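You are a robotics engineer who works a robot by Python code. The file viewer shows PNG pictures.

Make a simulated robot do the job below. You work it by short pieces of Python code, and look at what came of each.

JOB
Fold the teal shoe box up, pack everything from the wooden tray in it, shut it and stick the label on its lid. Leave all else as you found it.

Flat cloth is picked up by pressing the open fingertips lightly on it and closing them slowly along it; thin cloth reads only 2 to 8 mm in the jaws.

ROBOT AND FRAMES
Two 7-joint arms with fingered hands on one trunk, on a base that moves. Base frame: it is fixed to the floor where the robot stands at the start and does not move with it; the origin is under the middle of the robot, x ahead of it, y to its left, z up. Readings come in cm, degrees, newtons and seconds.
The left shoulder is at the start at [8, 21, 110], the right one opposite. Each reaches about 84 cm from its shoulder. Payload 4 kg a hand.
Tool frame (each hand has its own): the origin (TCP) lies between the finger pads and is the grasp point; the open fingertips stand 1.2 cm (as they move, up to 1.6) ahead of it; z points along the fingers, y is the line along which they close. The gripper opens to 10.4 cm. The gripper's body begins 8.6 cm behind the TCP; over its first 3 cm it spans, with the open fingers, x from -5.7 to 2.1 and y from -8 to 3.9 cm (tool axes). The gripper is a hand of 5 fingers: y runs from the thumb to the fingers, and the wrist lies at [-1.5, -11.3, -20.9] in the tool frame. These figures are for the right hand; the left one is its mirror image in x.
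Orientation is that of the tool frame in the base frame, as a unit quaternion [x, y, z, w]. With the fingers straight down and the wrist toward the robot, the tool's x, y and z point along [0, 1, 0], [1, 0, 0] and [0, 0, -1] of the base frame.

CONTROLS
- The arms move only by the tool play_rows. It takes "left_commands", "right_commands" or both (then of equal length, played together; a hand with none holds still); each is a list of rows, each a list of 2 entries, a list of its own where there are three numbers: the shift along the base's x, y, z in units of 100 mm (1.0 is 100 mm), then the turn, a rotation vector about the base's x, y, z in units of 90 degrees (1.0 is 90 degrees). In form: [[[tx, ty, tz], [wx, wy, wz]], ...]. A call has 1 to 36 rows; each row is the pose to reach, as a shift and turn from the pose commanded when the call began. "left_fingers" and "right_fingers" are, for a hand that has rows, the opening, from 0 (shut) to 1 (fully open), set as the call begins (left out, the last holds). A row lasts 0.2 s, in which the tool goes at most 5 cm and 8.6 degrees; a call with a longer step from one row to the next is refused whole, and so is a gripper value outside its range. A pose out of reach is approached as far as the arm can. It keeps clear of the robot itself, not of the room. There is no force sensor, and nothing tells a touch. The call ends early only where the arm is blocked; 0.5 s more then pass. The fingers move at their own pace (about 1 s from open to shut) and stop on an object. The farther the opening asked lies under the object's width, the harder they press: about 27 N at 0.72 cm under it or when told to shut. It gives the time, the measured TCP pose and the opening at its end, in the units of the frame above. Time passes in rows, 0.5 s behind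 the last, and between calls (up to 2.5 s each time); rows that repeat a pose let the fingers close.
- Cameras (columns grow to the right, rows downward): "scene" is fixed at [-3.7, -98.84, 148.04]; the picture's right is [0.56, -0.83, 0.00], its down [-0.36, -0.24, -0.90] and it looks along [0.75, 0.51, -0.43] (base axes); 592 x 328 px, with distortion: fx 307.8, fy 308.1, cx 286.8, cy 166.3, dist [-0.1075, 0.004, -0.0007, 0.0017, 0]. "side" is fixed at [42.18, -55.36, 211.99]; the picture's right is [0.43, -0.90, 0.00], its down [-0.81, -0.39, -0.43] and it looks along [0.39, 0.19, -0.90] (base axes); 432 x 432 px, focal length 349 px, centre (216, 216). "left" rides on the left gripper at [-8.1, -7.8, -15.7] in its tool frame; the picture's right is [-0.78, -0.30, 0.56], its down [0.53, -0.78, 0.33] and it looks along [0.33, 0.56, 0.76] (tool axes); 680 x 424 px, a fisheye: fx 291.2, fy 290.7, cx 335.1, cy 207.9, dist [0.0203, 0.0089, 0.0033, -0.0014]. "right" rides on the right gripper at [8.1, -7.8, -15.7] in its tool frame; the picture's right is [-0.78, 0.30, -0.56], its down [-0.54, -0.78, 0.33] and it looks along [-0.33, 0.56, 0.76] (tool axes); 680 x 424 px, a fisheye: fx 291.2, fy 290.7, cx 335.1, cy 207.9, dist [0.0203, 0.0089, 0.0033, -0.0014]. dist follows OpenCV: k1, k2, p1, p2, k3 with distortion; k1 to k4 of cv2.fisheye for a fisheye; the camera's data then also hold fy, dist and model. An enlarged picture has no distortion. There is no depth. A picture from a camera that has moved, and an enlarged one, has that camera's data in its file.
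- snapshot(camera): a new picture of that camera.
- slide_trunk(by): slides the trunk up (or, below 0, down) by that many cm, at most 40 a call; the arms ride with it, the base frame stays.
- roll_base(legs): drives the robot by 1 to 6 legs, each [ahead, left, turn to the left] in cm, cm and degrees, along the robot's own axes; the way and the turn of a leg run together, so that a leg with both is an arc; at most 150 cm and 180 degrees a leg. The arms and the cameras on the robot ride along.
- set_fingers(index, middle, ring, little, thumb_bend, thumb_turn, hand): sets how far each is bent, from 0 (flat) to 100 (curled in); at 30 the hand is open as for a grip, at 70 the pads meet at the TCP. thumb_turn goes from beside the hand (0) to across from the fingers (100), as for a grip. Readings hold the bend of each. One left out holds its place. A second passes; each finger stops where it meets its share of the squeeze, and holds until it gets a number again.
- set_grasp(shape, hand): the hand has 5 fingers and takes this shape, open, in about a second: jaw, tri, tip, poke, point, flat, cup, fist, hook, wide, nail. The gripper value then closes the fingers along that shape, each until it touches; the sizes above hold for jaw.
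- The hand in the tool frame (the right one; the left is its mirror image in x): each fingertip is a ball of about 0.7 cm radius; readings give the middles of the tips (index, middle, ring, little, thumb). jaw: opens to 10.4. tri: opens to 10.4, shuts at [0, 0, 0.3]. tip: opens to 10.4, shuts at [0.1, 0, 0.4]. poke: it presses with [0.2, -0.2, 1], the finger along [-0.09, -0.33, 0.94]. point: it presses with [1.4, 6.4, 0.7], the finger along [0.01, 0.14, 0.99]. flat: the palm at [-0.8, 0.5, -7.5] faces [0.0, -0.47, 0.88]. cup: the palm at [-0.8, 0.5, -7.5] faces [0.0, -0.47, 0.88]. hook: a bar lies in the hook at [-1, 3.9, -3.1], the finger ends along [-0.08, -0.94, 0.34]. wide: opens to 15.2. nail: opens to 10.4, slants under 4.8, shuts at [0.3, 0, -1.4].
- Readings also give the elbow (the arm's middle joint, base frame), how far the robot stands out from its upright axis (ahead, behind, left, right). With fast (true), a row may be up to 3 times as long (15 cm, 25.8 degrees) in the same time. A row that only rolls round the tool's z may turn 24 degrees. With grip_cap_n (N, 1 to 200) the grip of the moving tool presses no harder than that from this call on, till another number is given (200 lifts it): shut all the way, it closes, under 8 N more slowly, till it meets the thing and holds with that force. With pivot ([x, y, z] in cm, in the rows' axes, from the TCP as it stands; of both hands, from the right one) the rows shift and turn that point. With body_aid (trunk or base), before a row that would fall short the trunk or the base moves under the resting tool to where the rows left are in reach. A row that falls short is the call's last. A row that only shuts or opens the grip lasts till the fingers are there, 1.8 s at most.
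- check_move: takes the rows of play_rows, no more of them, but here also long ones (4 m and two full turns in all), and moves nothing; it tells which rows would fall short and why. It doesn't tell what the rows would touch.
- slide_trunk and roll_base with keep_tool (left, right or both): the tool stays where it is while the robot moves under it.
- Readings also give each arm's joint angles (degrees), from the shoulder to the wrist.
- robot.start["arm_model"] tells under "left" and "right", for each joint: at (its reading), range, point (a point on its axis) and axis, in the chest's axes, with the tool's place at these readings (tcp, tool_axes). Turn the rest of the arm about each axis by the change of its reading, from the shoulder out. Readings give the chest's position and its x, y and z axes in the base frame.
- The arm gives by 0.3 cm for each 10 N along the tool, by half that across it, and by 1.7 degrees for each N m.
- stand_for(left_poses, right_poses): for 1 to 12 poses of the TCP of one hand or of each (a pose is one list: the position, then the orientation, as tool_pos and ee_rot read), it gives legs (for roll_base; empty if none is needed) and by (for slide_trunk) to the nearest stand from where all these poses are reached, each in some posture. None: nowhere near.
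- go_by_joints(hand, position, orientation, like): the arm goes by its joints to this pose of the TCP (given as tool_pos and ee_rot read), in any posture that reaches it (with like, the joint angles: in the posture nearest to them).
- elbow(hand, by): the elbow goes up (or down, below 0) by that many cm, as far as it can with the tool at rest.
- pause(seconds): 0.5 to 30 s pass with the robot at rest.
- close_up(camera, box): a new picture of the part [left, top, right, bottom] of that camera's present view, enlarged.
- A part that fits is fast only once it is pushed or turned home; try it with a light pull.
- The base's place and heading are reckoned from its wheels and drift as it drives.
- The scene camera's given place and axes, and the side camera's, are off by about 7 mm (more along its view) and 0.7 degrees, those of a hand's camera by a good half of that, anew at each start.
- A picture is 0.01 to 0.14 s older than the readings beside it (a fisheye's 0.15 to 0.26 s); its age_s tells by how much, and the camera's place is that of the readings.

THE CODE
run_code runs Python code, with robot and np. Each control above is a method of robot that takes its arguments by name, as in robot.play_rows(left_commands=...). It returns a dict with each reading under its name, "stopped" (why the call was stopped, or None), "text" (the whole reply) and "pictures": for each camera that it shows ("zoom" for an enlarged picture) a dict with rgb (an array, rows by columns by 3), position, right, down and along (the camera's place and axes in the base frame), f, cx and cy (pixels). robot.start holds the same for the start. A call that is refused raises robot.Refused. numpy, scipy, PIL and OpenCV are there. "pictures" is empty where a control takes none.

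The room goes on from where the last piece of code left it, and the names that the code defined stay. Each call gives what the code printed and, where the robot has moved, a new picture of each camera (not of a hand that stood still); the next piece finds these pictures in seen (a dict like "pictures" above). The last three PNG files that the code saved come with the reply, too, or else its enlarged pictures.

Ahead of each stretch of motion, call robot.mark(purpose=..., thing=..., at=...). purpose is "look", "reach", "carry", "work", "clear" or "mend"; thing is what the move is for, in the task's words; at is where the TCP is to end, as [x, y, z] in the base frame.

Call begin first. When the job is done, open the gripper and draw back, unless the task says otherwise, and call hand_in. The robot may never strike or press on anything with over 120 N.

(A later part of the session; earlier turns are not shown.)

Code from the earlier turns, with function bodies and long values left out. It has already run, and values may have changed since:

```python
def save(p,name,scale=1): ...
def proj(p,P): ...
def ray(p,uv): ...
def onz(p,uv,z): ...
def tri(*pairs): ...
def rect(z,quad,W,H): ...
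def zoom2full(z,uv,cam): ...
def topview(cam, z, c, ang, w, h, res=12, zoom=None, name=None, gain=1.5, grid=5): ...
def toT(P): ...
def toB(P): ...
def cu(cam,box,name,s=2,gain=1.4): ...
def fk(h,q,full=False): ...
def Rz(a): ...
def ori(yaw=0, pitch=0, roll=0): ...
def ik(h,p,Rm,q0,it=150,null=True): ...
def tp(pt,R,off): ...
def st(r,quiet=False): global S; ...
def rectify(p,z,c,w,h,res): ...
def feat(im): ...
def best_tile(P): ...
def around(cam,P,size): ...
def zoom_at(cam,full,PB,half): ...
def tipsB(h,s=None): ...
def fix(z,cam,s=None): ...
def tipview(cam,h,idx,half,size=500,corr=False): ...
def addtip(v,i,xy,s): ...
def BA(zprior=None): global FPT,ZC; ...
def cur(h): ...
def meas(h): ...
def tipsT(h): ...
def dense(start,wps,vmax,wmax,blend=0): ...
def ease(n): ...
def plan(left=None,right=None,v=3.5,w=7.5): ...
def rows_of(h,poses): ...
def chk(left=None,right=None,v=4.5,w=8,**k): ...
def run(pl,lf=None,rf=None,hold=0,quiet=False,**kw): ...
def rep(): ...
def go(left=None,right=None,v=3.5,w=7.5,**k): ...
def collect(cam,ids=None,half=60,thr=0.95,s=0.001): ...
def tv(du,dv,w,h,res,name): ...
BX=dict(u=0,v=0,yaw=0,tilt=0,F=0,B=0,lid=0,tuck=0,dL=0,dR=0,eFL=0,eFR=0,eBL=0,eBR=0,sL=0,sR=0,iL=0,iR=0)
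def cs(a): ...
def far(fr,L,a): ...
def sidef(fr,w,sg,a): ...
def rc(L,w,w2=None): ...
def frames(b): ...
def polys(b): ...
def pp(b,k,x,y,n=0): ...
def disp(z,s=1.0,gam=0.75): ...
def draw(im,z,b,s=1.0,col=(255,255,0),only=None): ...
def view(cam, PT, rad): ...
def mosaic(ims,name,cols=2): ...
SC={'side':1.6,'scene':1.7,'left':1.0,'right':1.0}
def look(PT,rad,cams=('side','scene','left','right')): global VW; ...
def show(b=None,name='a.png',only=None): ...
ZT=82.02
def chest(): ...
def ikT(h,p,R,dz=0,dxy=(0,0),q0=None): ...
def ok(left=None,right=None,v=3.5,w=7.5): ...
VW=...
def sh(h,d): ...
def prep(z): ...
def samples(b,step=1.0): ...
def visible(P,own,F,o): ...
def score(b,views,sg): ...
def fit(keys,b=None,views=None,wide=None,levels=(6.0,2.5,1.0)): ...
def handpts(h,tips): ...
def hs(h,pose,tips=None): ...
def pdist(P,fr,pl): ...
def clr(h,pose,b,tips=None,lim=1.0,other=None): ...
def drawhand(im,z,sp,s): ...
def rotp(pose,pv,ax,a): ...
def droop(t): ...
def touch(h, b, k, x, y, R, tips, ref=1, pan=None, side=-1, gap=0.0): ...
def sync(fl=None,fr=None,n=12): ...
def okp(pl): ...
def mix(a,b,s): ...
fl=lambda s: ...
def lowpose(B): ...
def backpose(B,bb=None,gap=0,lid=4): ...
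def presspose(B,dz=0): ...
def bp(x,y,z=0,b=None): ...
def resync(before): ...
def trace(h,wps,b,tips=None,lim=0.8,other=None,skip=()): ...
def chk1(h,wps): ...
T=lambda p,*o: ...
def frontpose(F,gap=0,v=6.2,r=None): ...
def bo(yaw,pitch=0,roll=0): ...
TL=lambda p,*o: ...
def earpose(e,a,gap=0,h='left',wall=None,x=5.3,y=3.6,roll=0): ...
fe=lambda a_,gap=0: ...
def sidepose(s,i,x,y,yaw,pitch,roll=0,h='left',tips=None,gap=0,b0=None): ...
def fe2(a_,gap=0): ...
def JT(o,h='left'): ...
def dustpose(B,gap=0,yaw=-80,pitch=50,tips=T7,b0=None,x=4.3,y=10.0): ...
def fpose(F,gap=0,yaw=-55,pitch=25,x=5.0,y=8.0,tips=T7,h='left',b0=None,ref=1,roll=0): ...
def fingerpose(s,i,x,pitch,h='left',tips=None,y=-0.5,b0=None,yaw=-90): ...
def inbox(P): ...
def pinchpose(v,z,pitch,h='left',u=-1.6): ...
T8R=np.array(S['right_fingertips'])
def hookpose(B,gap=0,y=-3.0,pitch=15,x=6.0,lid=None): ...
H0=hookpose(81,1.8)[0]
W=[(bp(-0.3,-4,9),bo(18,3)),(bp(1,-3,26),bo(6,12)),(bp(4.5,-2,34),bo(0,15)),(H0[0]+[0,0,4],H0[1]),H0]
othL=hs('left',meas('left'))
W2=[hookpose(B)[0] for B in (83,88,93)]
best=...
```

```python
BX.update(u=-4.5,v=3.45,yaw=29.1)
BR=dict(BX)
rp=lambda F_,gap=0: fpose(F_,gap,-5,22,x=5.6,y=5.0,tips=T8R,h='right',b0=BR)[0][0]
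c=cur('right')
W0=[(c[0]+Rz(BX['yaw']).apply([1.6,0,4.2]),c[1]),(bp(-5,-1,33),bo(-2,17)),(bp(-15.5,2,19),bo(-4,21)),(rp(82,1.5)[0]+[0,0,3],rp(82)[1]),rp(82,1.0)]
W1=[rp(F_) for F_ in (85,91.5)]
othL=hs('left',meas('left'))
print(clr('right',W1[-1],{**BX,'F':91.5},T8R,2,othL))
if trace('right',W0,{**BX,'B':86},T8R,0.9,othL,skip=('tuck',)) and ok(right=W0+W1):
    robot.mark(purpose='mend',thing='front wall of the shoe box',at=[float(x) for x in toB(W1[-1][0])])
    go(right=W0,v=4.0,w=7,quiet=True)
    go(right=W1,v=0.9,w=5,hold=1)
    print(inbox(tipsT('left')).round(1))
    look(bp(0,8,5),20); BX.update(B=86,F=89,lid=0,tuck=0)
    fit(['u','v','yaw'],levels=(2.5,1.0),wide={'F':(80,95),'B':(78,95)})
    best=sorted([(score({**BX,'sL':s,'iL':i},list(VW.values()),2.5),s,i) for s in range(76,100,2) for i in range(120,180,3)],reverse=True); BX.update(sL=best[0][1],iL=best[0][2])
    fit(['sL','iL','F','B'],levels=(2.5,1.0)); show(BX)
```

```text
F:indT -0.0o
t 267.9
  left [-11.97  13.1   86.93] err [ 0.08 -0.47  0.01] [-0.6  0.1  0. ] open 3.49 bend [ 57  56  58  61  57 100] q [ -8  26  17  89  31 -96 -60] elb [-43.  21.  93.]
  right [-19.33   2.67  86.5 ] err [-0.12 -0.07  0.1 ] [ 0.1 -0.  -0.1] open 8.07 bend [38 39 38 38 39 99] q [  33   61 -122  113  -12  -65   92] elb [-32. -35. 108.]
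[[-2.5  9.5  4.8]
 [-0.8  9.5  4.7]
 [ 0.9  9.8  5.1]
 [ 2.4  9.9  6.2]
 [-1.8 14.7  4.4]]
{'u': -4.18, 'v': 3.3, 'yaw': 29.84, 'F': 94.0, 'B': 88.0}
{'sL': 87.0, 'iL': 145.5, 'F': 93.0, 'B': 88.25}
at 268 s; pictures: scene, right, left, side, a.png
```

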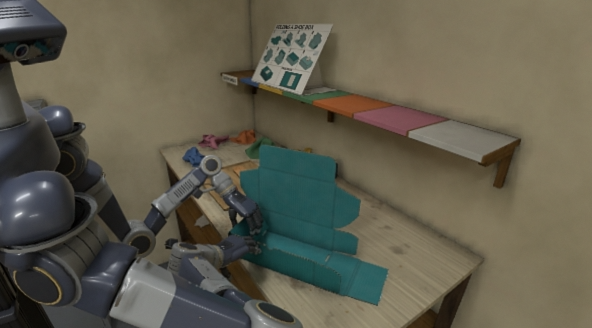

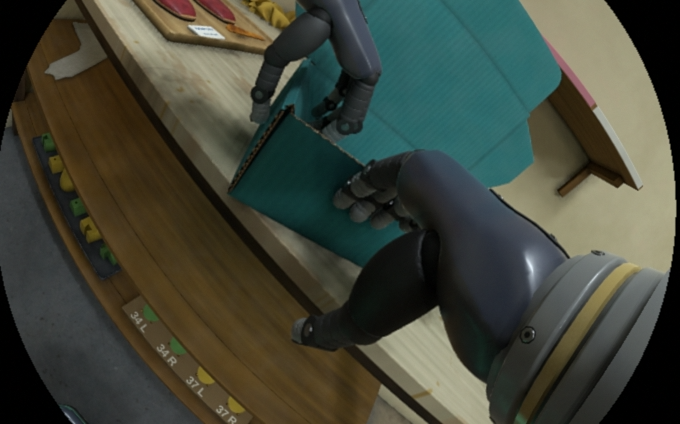

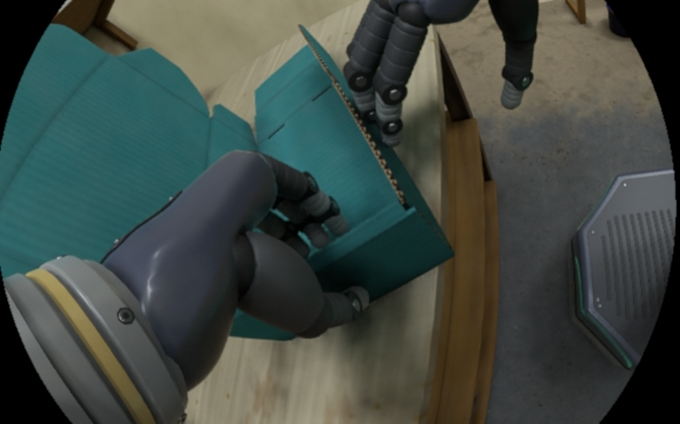

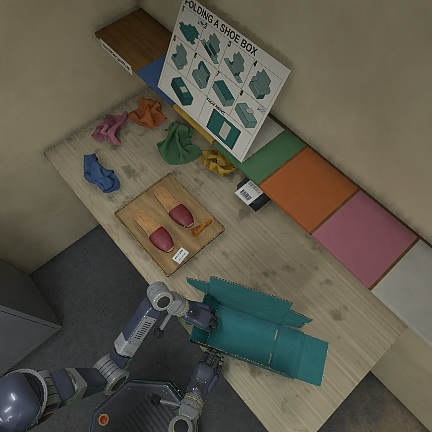

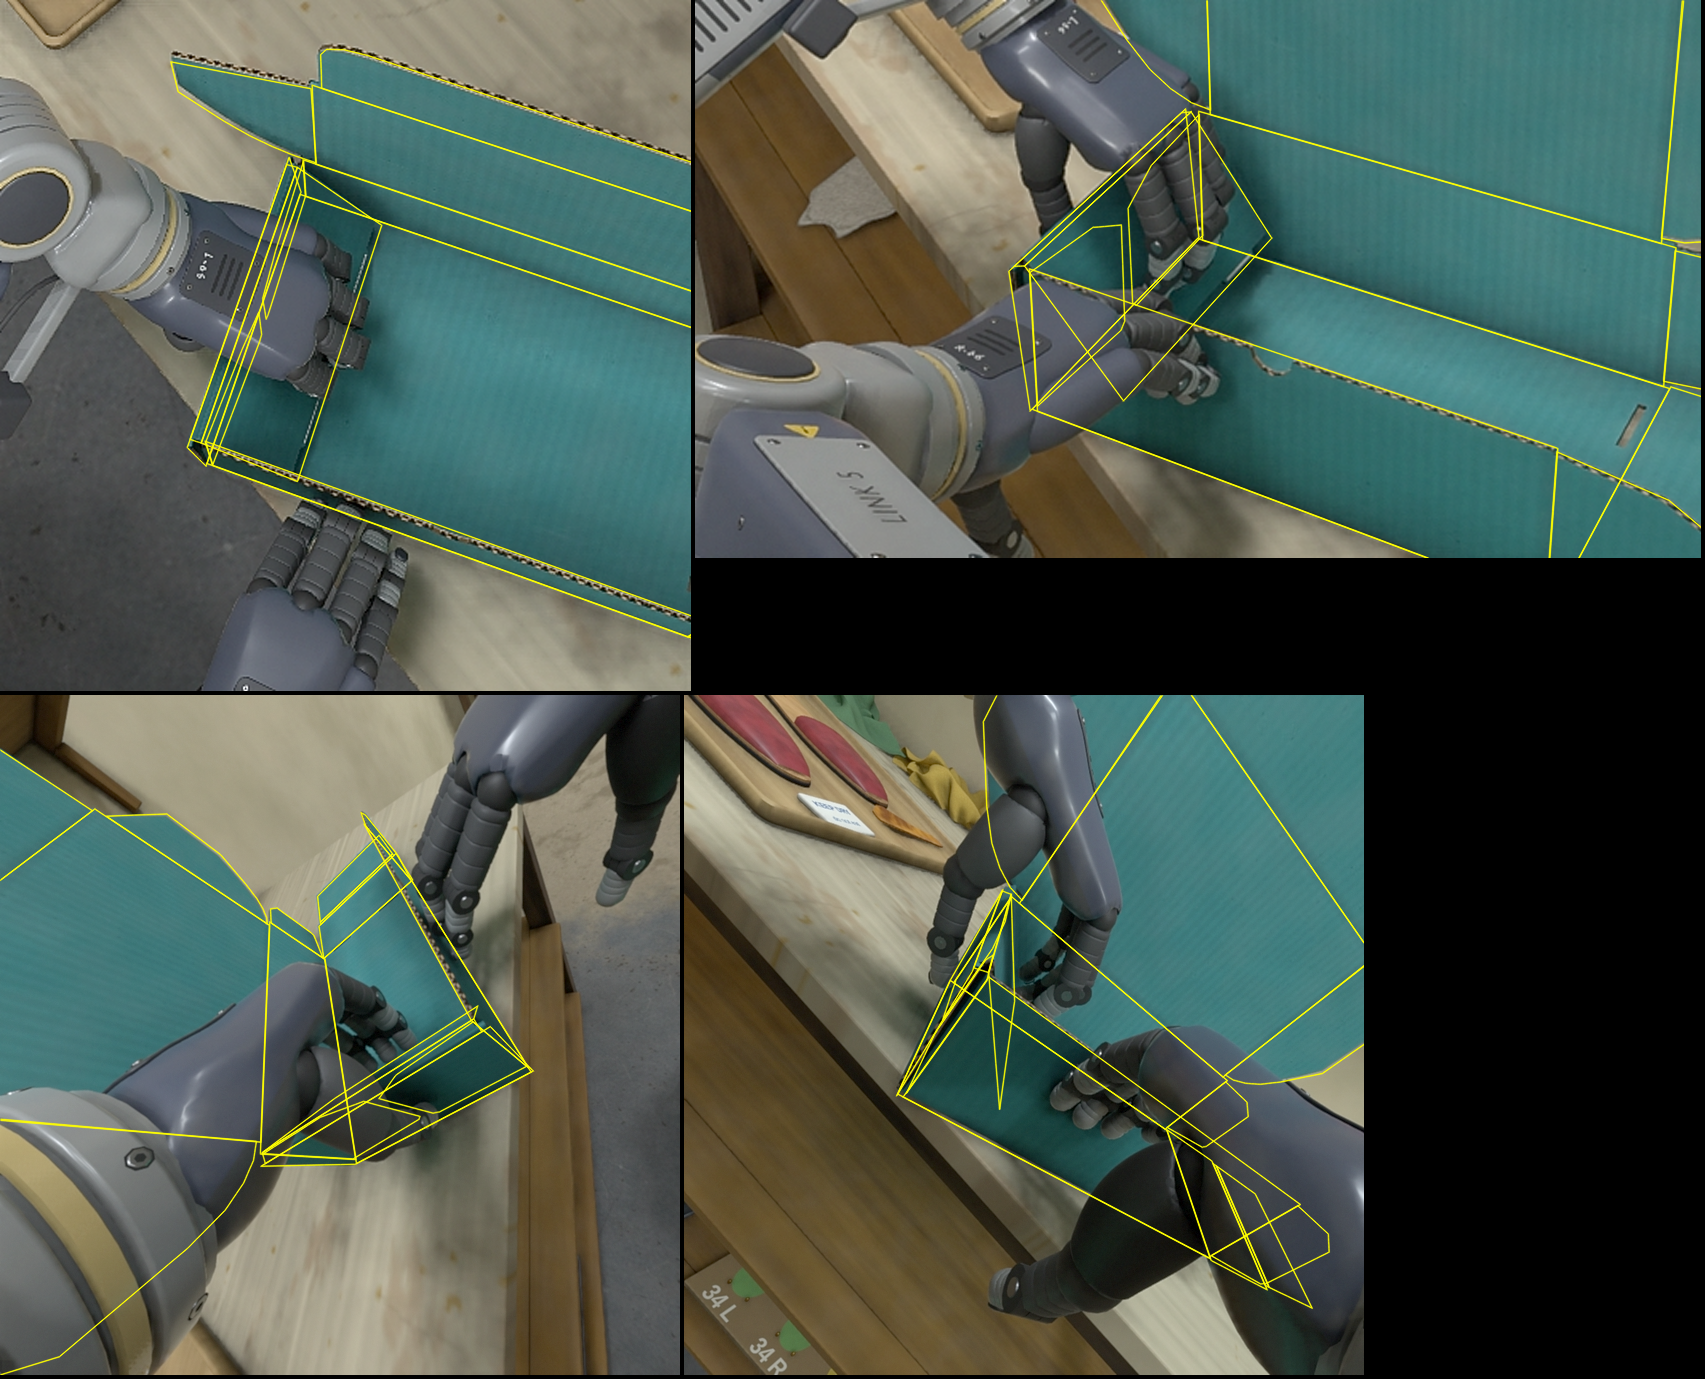

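```python
robot.mark(purpose='work',thing='left inner wall of the shoe box',at=[float(x) for x in toB(bp(-1.6,13.75,4.4))])
go(left=[pinchpose(13.3,4.55,1)],right=[rp(90)],v=0.7,w=5,lf=0.2)
go(left=[pinchpose(13.75,4.45,0)],v=0.7,w=5,lf=0.0,hold=2)
print(S['text'][:300])
print(inbox(tipsT('left')).round(1))
look(bp(0,10,4),15); BX.update(sL=90,iL=175)
fit(['u','v','yaw','sL','iL','F','B'],levels=(2.5,1.0)); show(BX); show(None,'b.png')
```

```text
t 269.3
  left [-12.29  13.73  86.65] err [-0.1  -0.31  0.08] [-0.3 -0.2  0.1] open 1.95 bend [ 64  64  63  65  63 100] q [ -8  26  16  89  28 -97 -59] elb [-43.  20.  93.]
  right [-19.36   2.64  86.55] err [-0.05  0.02  0.18] [ 0.1  0.  -0.3] open 8.14 bend [38 38 38 38 39 99] q [  33   62 -122  113  -12  -65   92] elb [-33. -35. 108.]
t 270.4
  left [-12.3   14.34  86.55] err [ 0.12 -0.09  0.08] [-0.4 -0.   0. ] open 1.25 bend [ 67  67  67  68  66 100] q [ -8  26  15  89  28 -98 -60] elb [-43.  20.  94.]
  right [-19.36   2.64  86.54] err [-0.05  0.02  0.17] [ 0.1  0.  -0.3] open 8.13 bend [38 38 38 38 39 99] q [  33   62 -122  113  -12  -65   92] elb [-33. -35. 108.]
time: 270.4
left_tool_pos: [55.02, -41.88, 86.55]
left_ee_rot: [0.998, 0.064, -0.001, 0.003]
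left_opening: 1.25
left_shape: jaw
left_bend: [67.0, 67.0, 67.0, 68.0, 66.0, 100.0]
left_fingertips: [[-0.75, 1.14, 0.29], [1.04, 1.22, 0.21], [2.82, 1.2, 0.01], [4.32, 1.17, -1.16], [-0.02, -0.81, 0.1]]
lef
[[-2.3 12.5  4.2]
 [-0.5 12.4  4.3]
 [ 1.3 12.4  4.5]
 [ 2.8 12.4  5.7]
 [-1.6 14.4  4.4]]
{'u': -3.88, 'v': 3.3, 'yaw': 30.41, 'sL': 89.75, 'iL': 182.38, 'F': 92.38, 'B': 87.88}
at 270 s; pictures: scene, left, side, a.png, b.png
```

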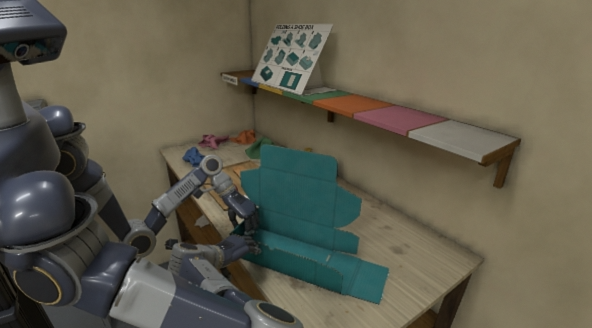

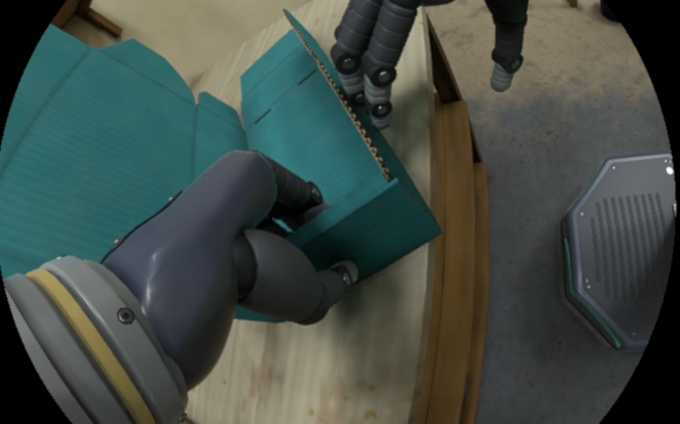

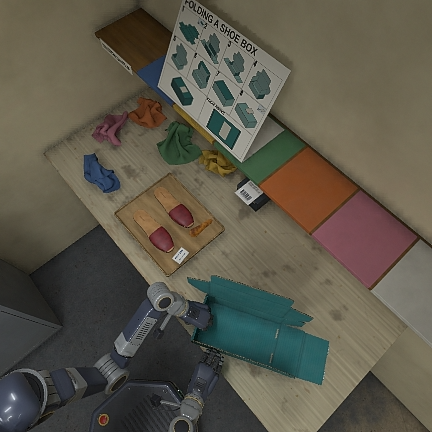

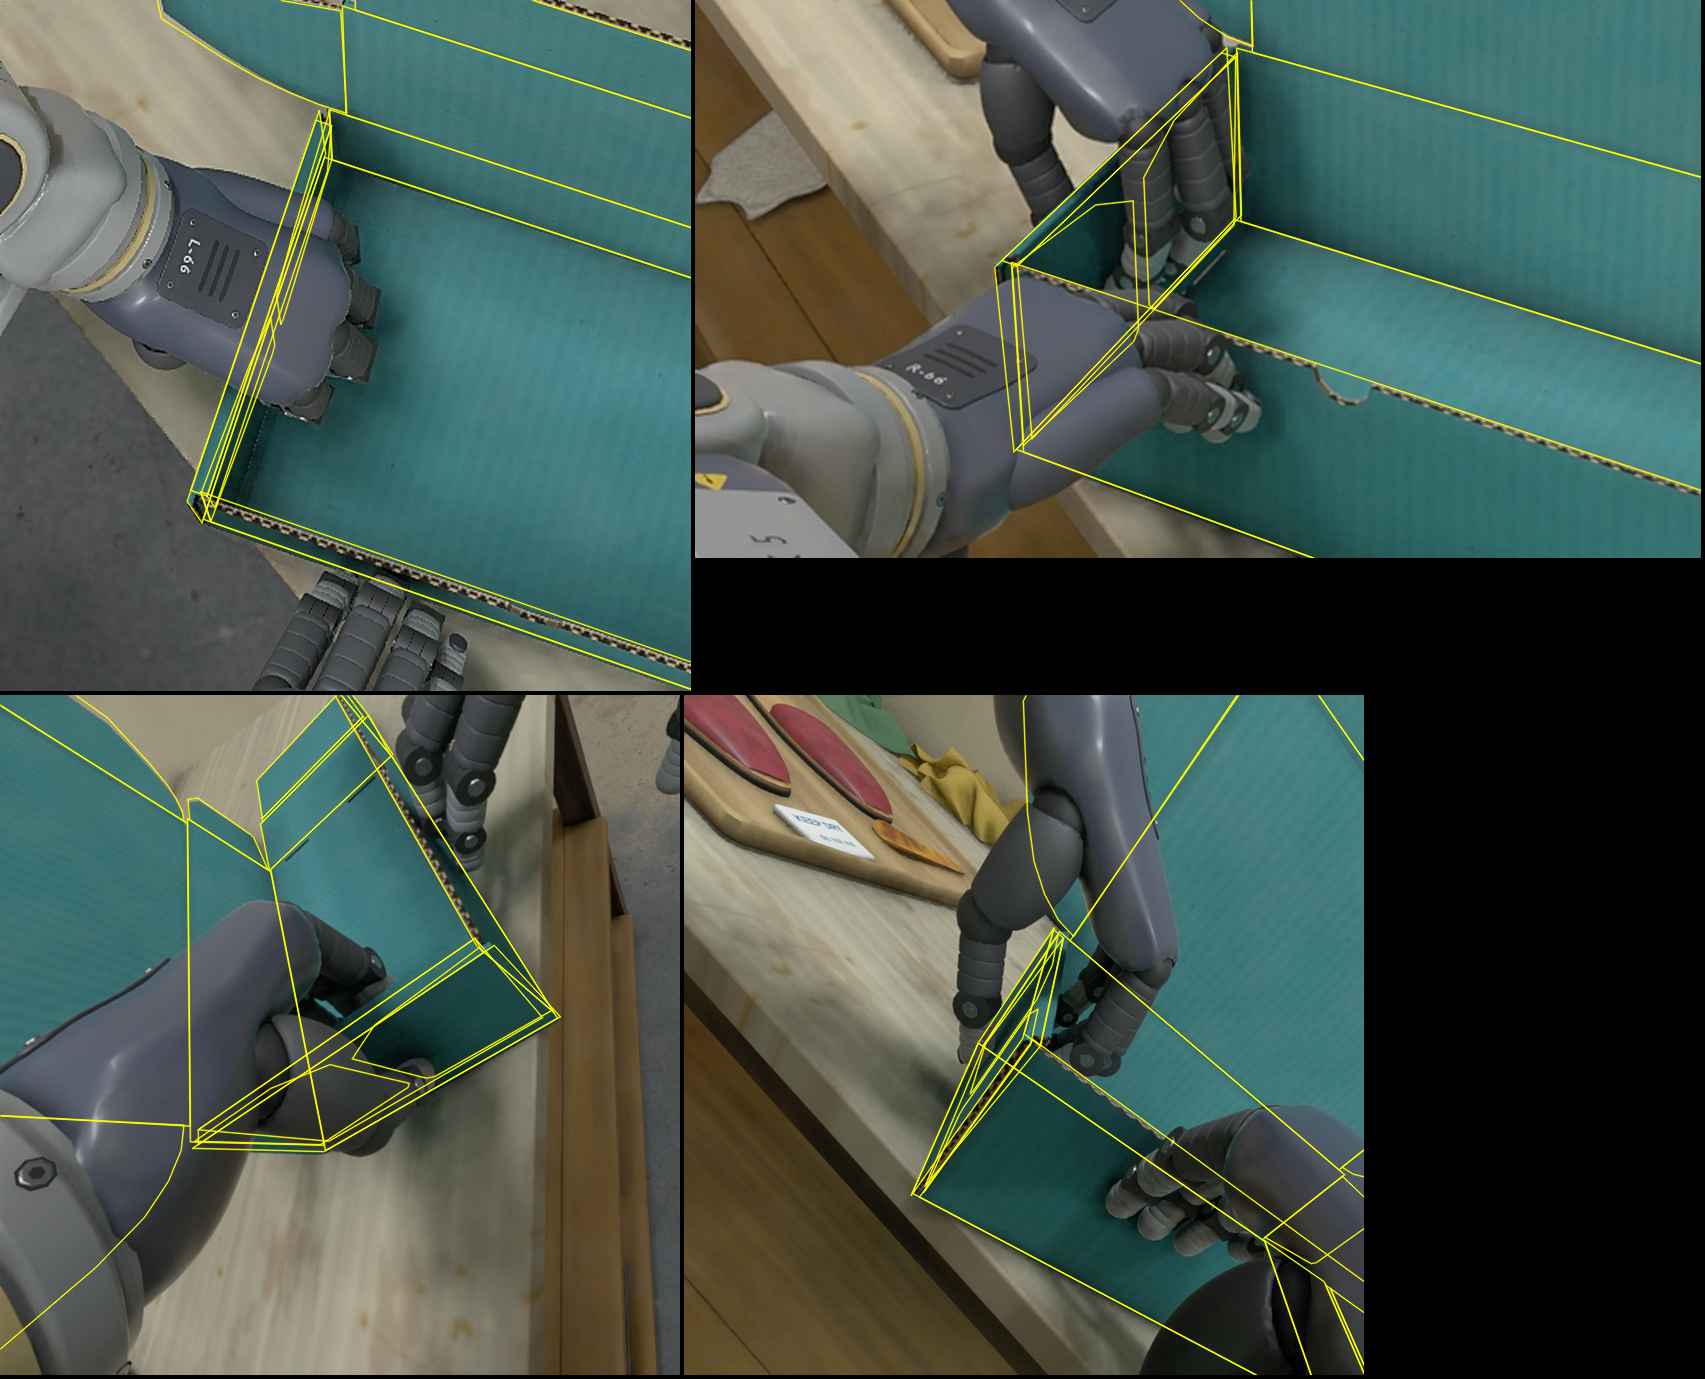

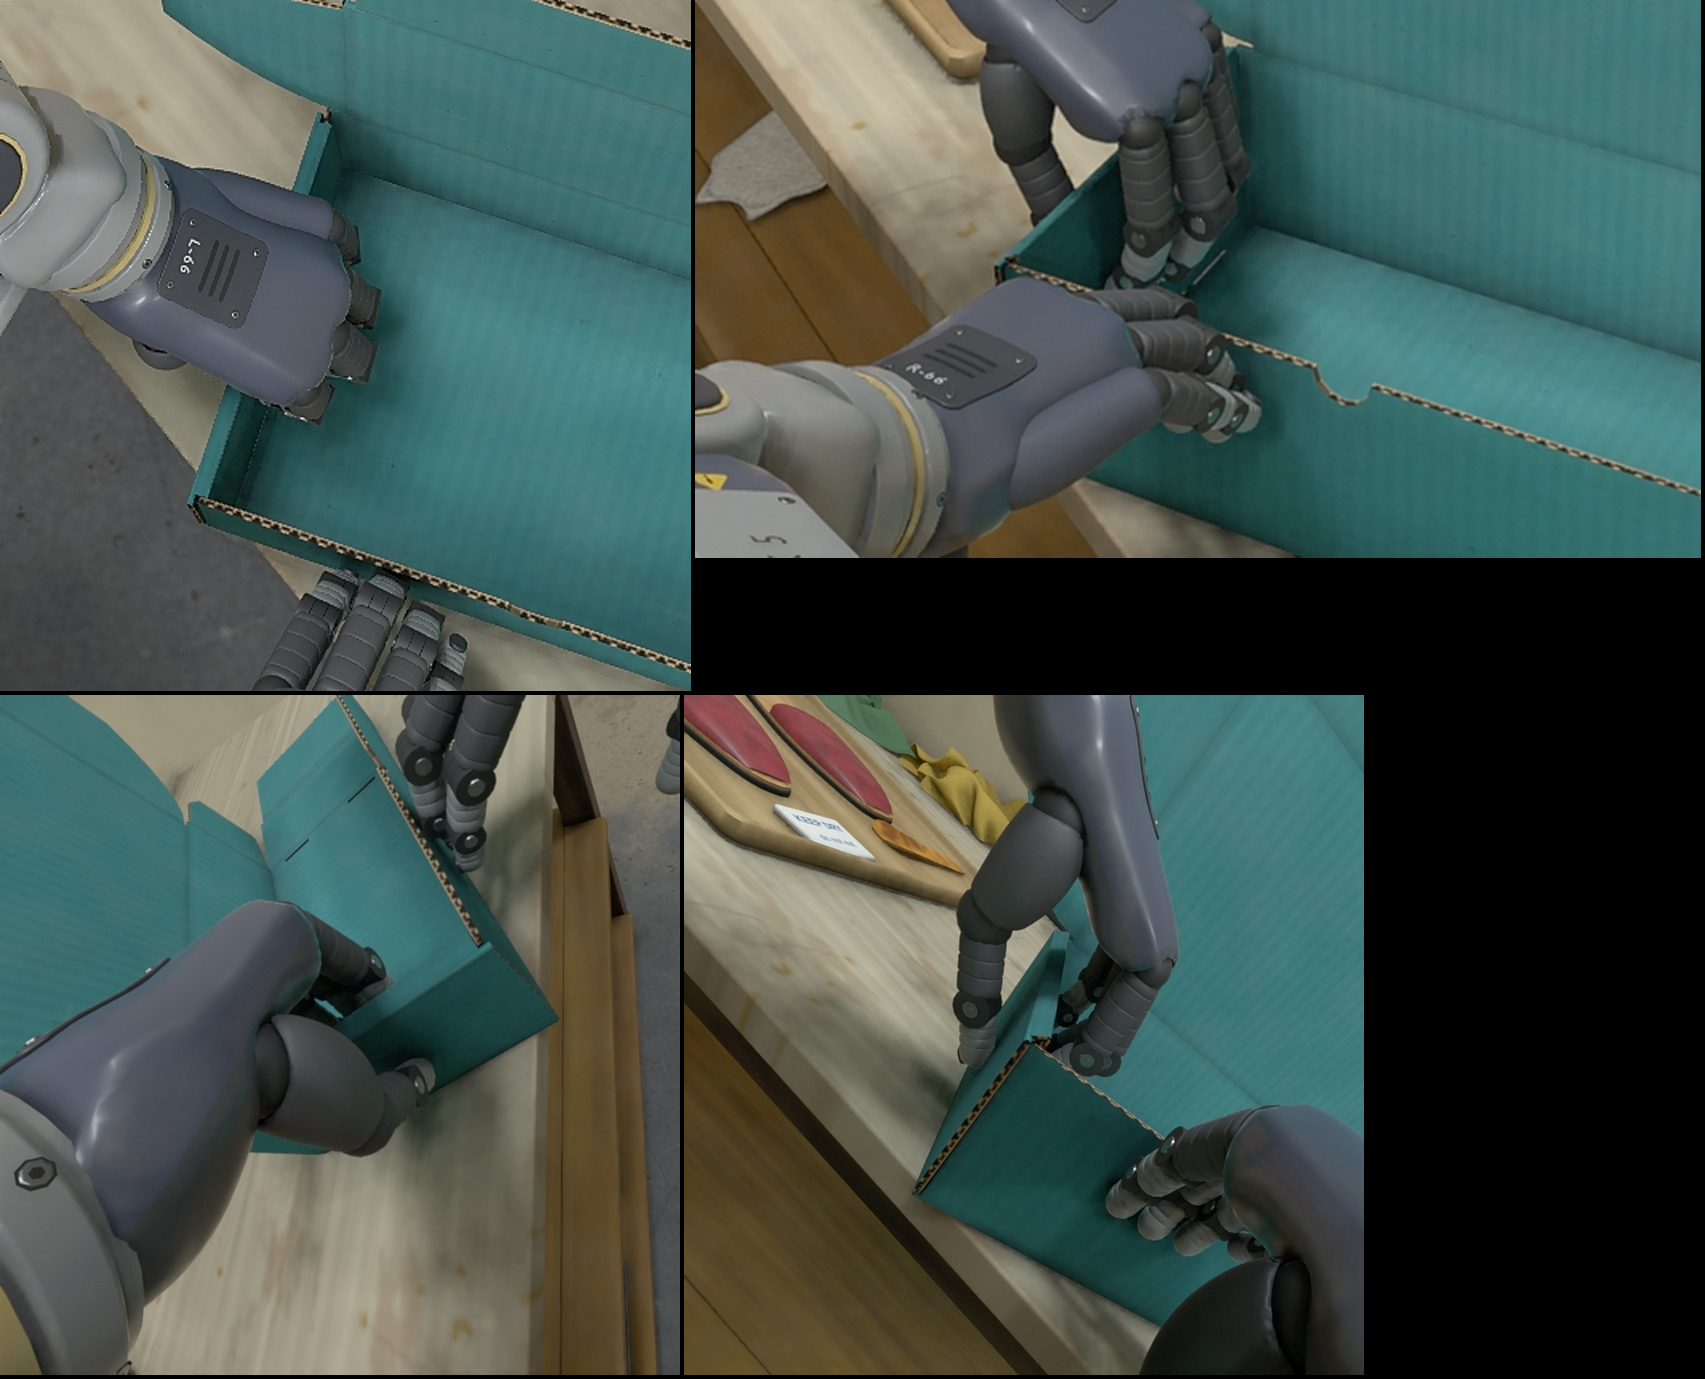

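```python
print(S['text'])
ims=[]
for cam,P_,rad in (('side',bp(-4.2,13,0.3),4),('scene',bp(4.2,13,0.3),4),('right',bp(-7.7,13.5,7),3),('left',bp(-7.7,13.5,6),4)):
    z=view(cam,P_,rad); ims.append(disp(z,SC[cam],0.5))
mosaic(ims,'a.png')
```

```text
time: 270.4
left_tool_pos: [55.02, -41.88, 86.55]
left_ee_rot: [0.998, 0.064, -0.001, 0.003]
left_opening: 1.25
left_shape: jaw
left_bend: [67.0, 67.0, 67.0, 68.0, 66.0, 100.0]
left_fingertips: [[-0.75, 1.14, 0.29], [1.04, 1.22, 0.21], [2.82, 1.2, 0.01], [4.32, 1.17, -1.16], [-0.02, -0.81, 0.1]]
left_joint angles: [-7.9, 26.2, 15.4, 89.2, 27.7, -97.8, -59.6]
left_elbow: [29.04, -24.55, 93.52]
right_tool_pos: [44.01, -49.98, 86.54]
right_ee_rot: [0.682, 0.706, 0.138, 0.132]
right_opening: 8.13
right_shape: jaw
right_bend: [38.0, 38.0, 38.0, 38.0, 39.0, 99.0]
right_fingertips: [[0.6, 4.78, 0.41], [-1.11, 4.84, 0.43], [-2.77, 4.96, -0.12], [-4.31, 4.98, -1.51], [0.02, -4.95, 0.27]]
right_joint angles: [33.4, 61.7, -121.8, 112.9, -11.8, -64.7, 91.8]
right_elbow: [17.3, -80.04, 107.76]
left joints allow a turn about the tool's z of: [150.0, -240.0]
trunk travel left (down, up): [-58.6, 25.4]
robot x, y, heading: [3.77, -34.91, -22.0]
stands out: [56.6, 27.0, 28.4, 44.0]
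chest position: [4.15, -34.95, 120.99]
chest axes: [[0.9269, -0.3754, -0.0025], [0.3754, 0.9269, 0.0002], [0.0023, -0.0011, 1.0]]
at 270 s; pictures: a.png
```

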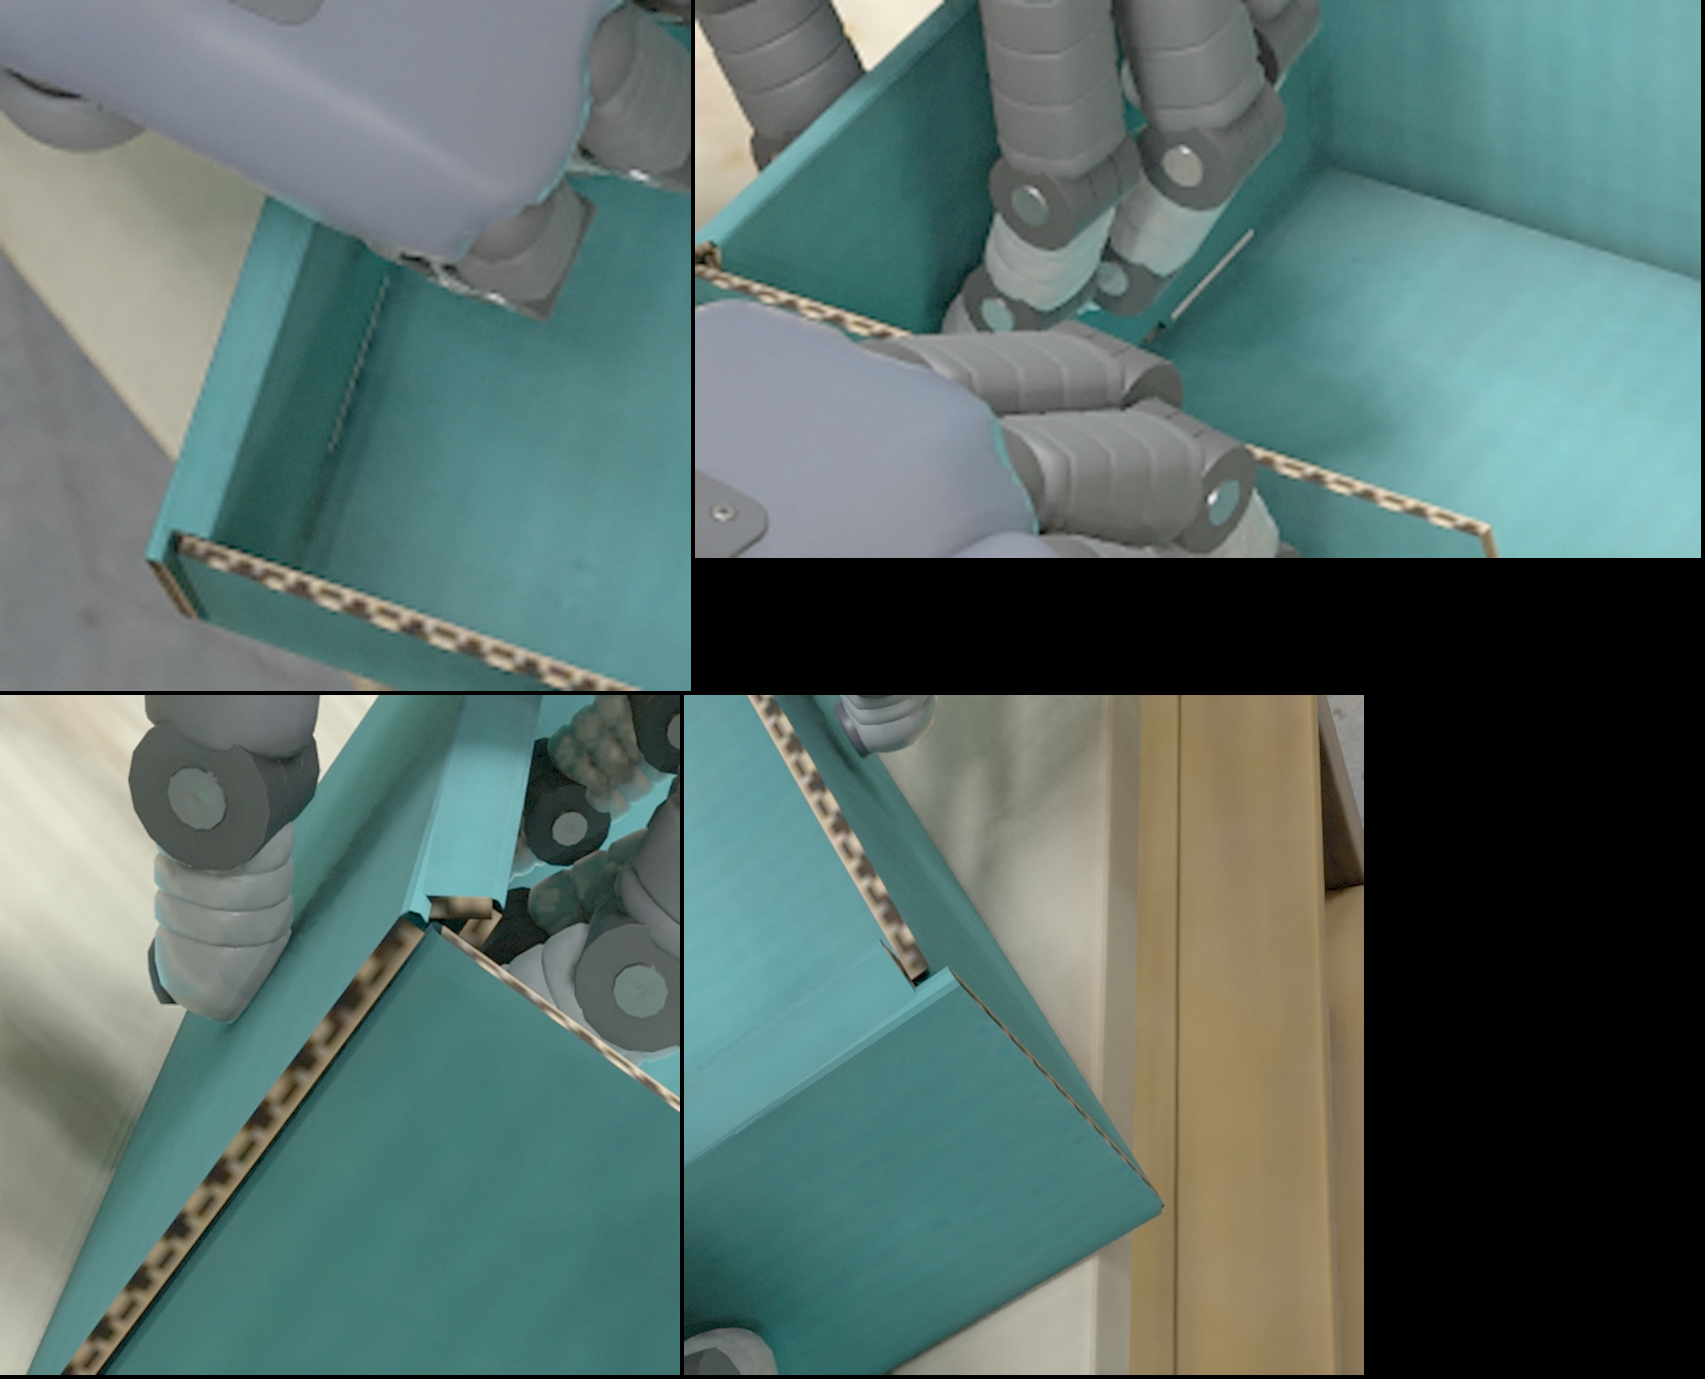

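```python
zs_=view('side',bp(-4.2,13,0.3),4); zc_=view('scene',bp(4.2,13,0.3),4)
print(SC, zs_['rgb'].shape, zc_['rgb'].shape)
for zz in (0.25,0.45,0.7):
    a=[inbox(toT(onz(zs_,np.array(uv)/SC['side'],ZT+zz))).round(2).tolist() for uv in ((387,277),(331,450))]
    b=[inbox(toT(onz(zc_,np.array(uv)/SC['scene'],ZT+zz))).round(2).tolist() for uv in ((1252-695,232),(1173-695,319))]
    print(zz,a,b)
print('ridge', [inbox(toT(onz(zs_,np.array(uv)/SC['side'],ZT+8.85))).round(2).tolist() for uv in ((265,203),(148,558),(314,225),(211,543))])
print('floor corner', inbox(toT(onz(zc_,np.array((1322-695,165))/SC['scene'],ZT+0.25))).round(2))
```

```text
{'side': 1.6, 'scene': 1.7, 'left': 1.0, 'right': 1.0} (432, 432, 3) (328, 592, 3)
0.25 [[[-3.04, 12.93, 0.25]], [[-5.45, 12.92, 0.25]]] [[[5.66, 13.18, 0.25]], [[3.2, 13.15, 0.25]]]
0.45 [[[-3.07, 12.92, 0.45]], [[-5.47, 12.9, 0.45]]] [[[5.44, 13.03, 0.45]], [[2.99, 13.0, 0.45]]]
0.7 [[[-3.09, 12.9, 0.7]], [[-5.49, 12.88, 0.7]]] [[[5.16, 12.85, 0.7]], [[2.72, 12.82, 0.7]]]
ridge [[[-3.57, 14.03, 8.85]], [[-8.17, 14.0, 8.85]], [[-3.63, 13.33, 8.85]], [[-7.75, 13.29, 8.85]]]
floor corner [[ 7.69 13.07  0.25]]
at 270 s; pictures: 755_zoom.png, 757_zoom.png
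```

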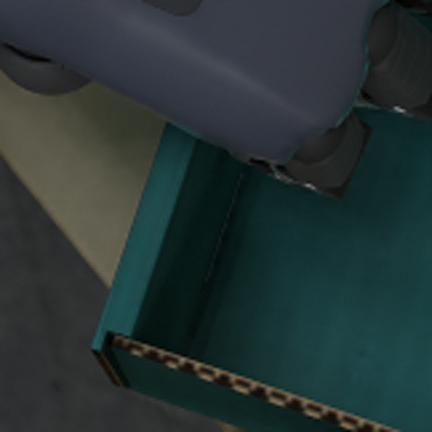

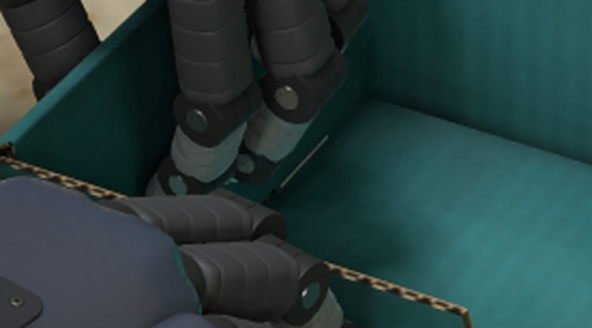

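```python
robot.mark(purpose='work',thing='left inner wall of the shoe box',at=[float(x) for x in toB(bp(-1.6,13.6,2.7))])
c=cur('left')
go(left=[(c[0]+[0,0,-0.1],c[1]),(c[0]+[0,0,-1.75],c[1])],v=0.8,w=5,lf=0.19)
go(left=[cur('left')],lf=0.0,hold=2)
print(S['text'].split('\n')[:6])
def tabs():
    ims=[]
    for cam,P_,rad in (('side',bp(-4.2,13,0.3),4),('scene',bp(4.2,13,0.3),4),('right',bp(-7.7,13.5,7),3),('left',bp(-7.7,13.5,6),4)):
        z=view(cam,P_,rad); ims.append(disp(z,SC[cam],0.5))
    mosaic(ims,'a.png')
tabs()
```

```text
t 271.5
  left [-12.36  14.25  84.83] err [ 0.06 -0.18  0.11] [-0.5 -0.1  0. ] open 2.08 bend [ 63  64  64  65  63 100] q [ -8  25  15  88  28 -95 -61] elb [-44.  21.  93.]
  right [-19.28   2.55  86.57] err [ 0.03 -0.06  0.2 ] [ 0.2 -0.1 -0.2] open 8.13 bend [38 38 38 38 39 99] q [  33   62 -122  113  -12  -65   92] elb [-33. -35. 108.]
t 272.6
  left [-12.42  14.18  84.67] err [-0.01 -0.25 -0.05] [-0.4  0.1 -0.1] open 1.38 bend [ 68  67  67  68  66 100] q [ -8  24  15  88  28 -95 -61] elb [-44.  21.  93.]
  right [-19.27   2.57  86.57] err [ 0.05 -0.05  0.2 ] [ 0.1  0.  -0.3] open 8.13 bend [38 38 38 38 39 99] q [  33   62 -122  113  -12  -65   92] elb [-33. -35. 108.]
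['time: 272.6', 'left_tool_pos: [54.84, -41.98, 84.67]', 'left_ee_rot: [0.998, 0.063, -0.002, 0.003]', 'left_opening: 1.38', 'left_shape: jaw', 'left_bend: [68.0, 67.0, 67.0, 68.0, 66.0, 100.0]']
at 273 s; pictures: scene, left, side, a.png
```

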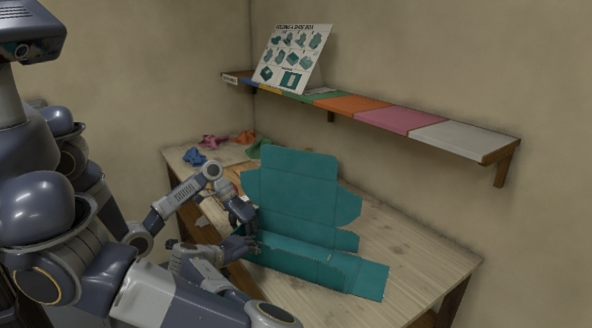

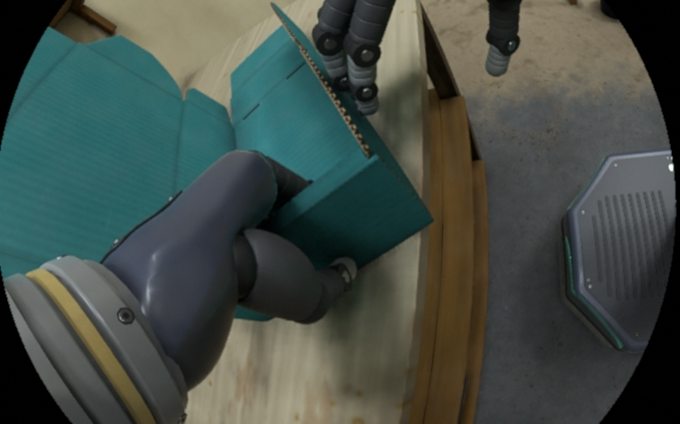

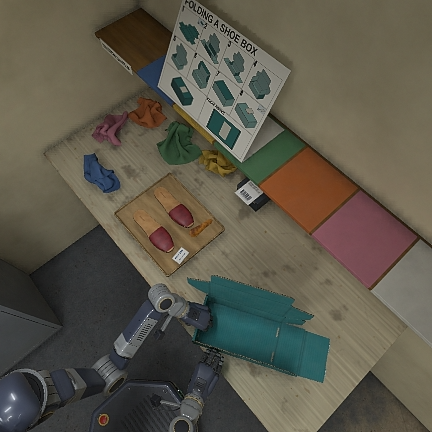

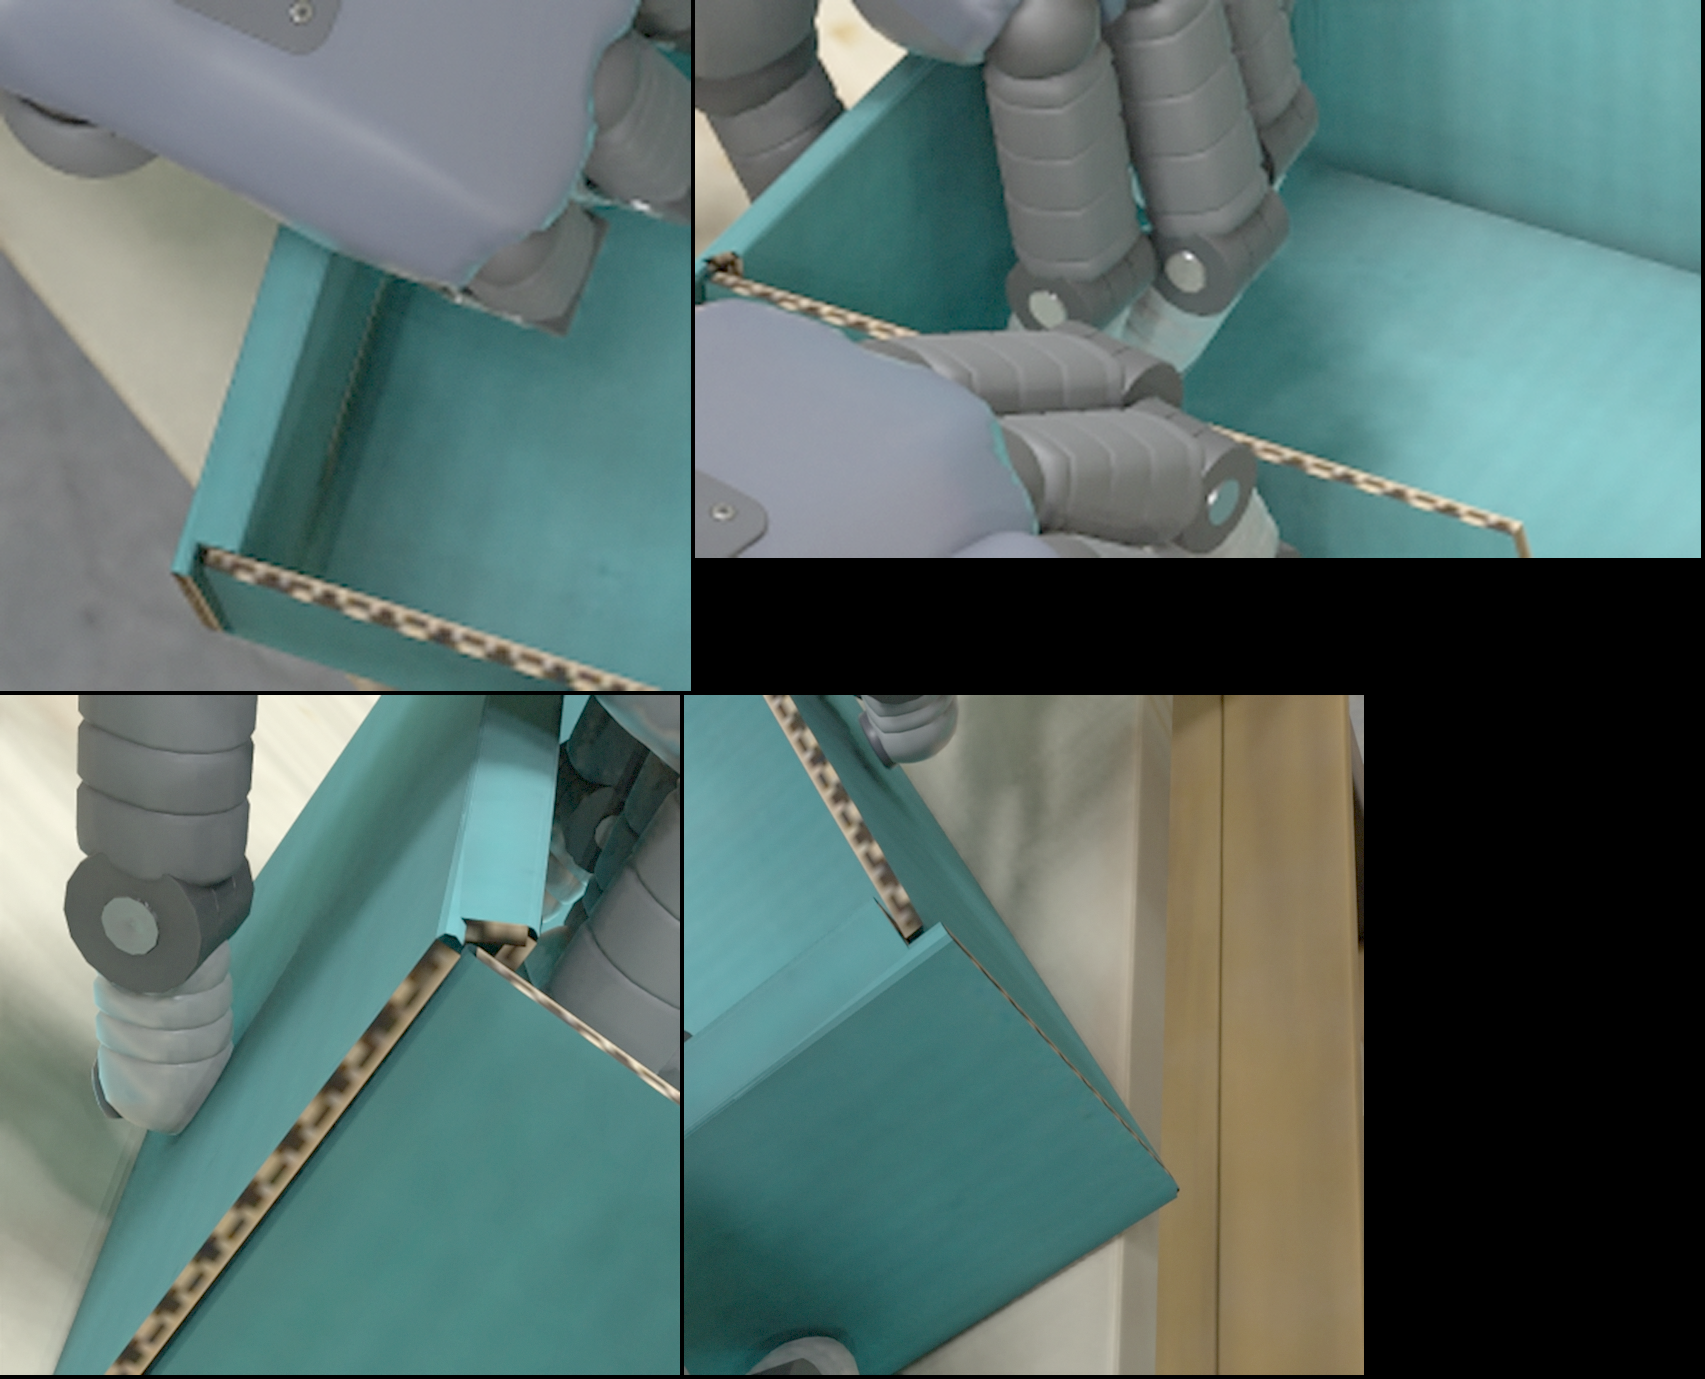

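```python
print(S['left_fingertips'])
c=cur('left'); thumb=c[0]+c[1].apply([0,-0.9,0.2])
Xb=Rz(BX['yaw']).apply([1,0,0])
p1=rotp(c,thumb,Xb,6); p1=(p1[0]+[0,0,-0.55],p1[1])
print(inbox(p1[1].apply([[1,1.1,.3],[0,-.9,.2]])+p1[0]).round(2), inbox(c[1].apply([[1,1.1,.3],[0,-.9,.2]])+c[0]).round(2))
go(left=[p1],v=0.4,w=2.5,hold=1)
tabs()
```

```text
[[-0.49, 1.21, 0.27], [1.03, 1.17, 0.19], [2.7, 1.23, -0.05], [4.32, 1.18, -1.24], [0.02, -0.72, 0.04]]
[[-0.73 12.83  1.64]
 [-1.71 14.82  1.95]] [[-0.73 12.81  2.4 ]
 [-1.71 14.82  2.5 ]]
t 273.5
  left [-12.41  14.16  84.53] err [ 0.   -0.25  0.46] [-0.4 -0.3 -0.1] open 1.3 bend [ 68  68  68  68  66 100] q [ -9  27  13  86  22 -97 -58] elb [-43.  20.  94.]
  right [-19.32   2.56  86.57] err [-0.   -0.06  0.2 ] [ 0.2 -0.1 -0.2] open 8.13 bend [38 38 38 38 39 99] q [  33   62 -122  113  -12  -65   92] elb [-32. -35. 108.]
at 273 s; pictures: scene, left, side, a.png
```

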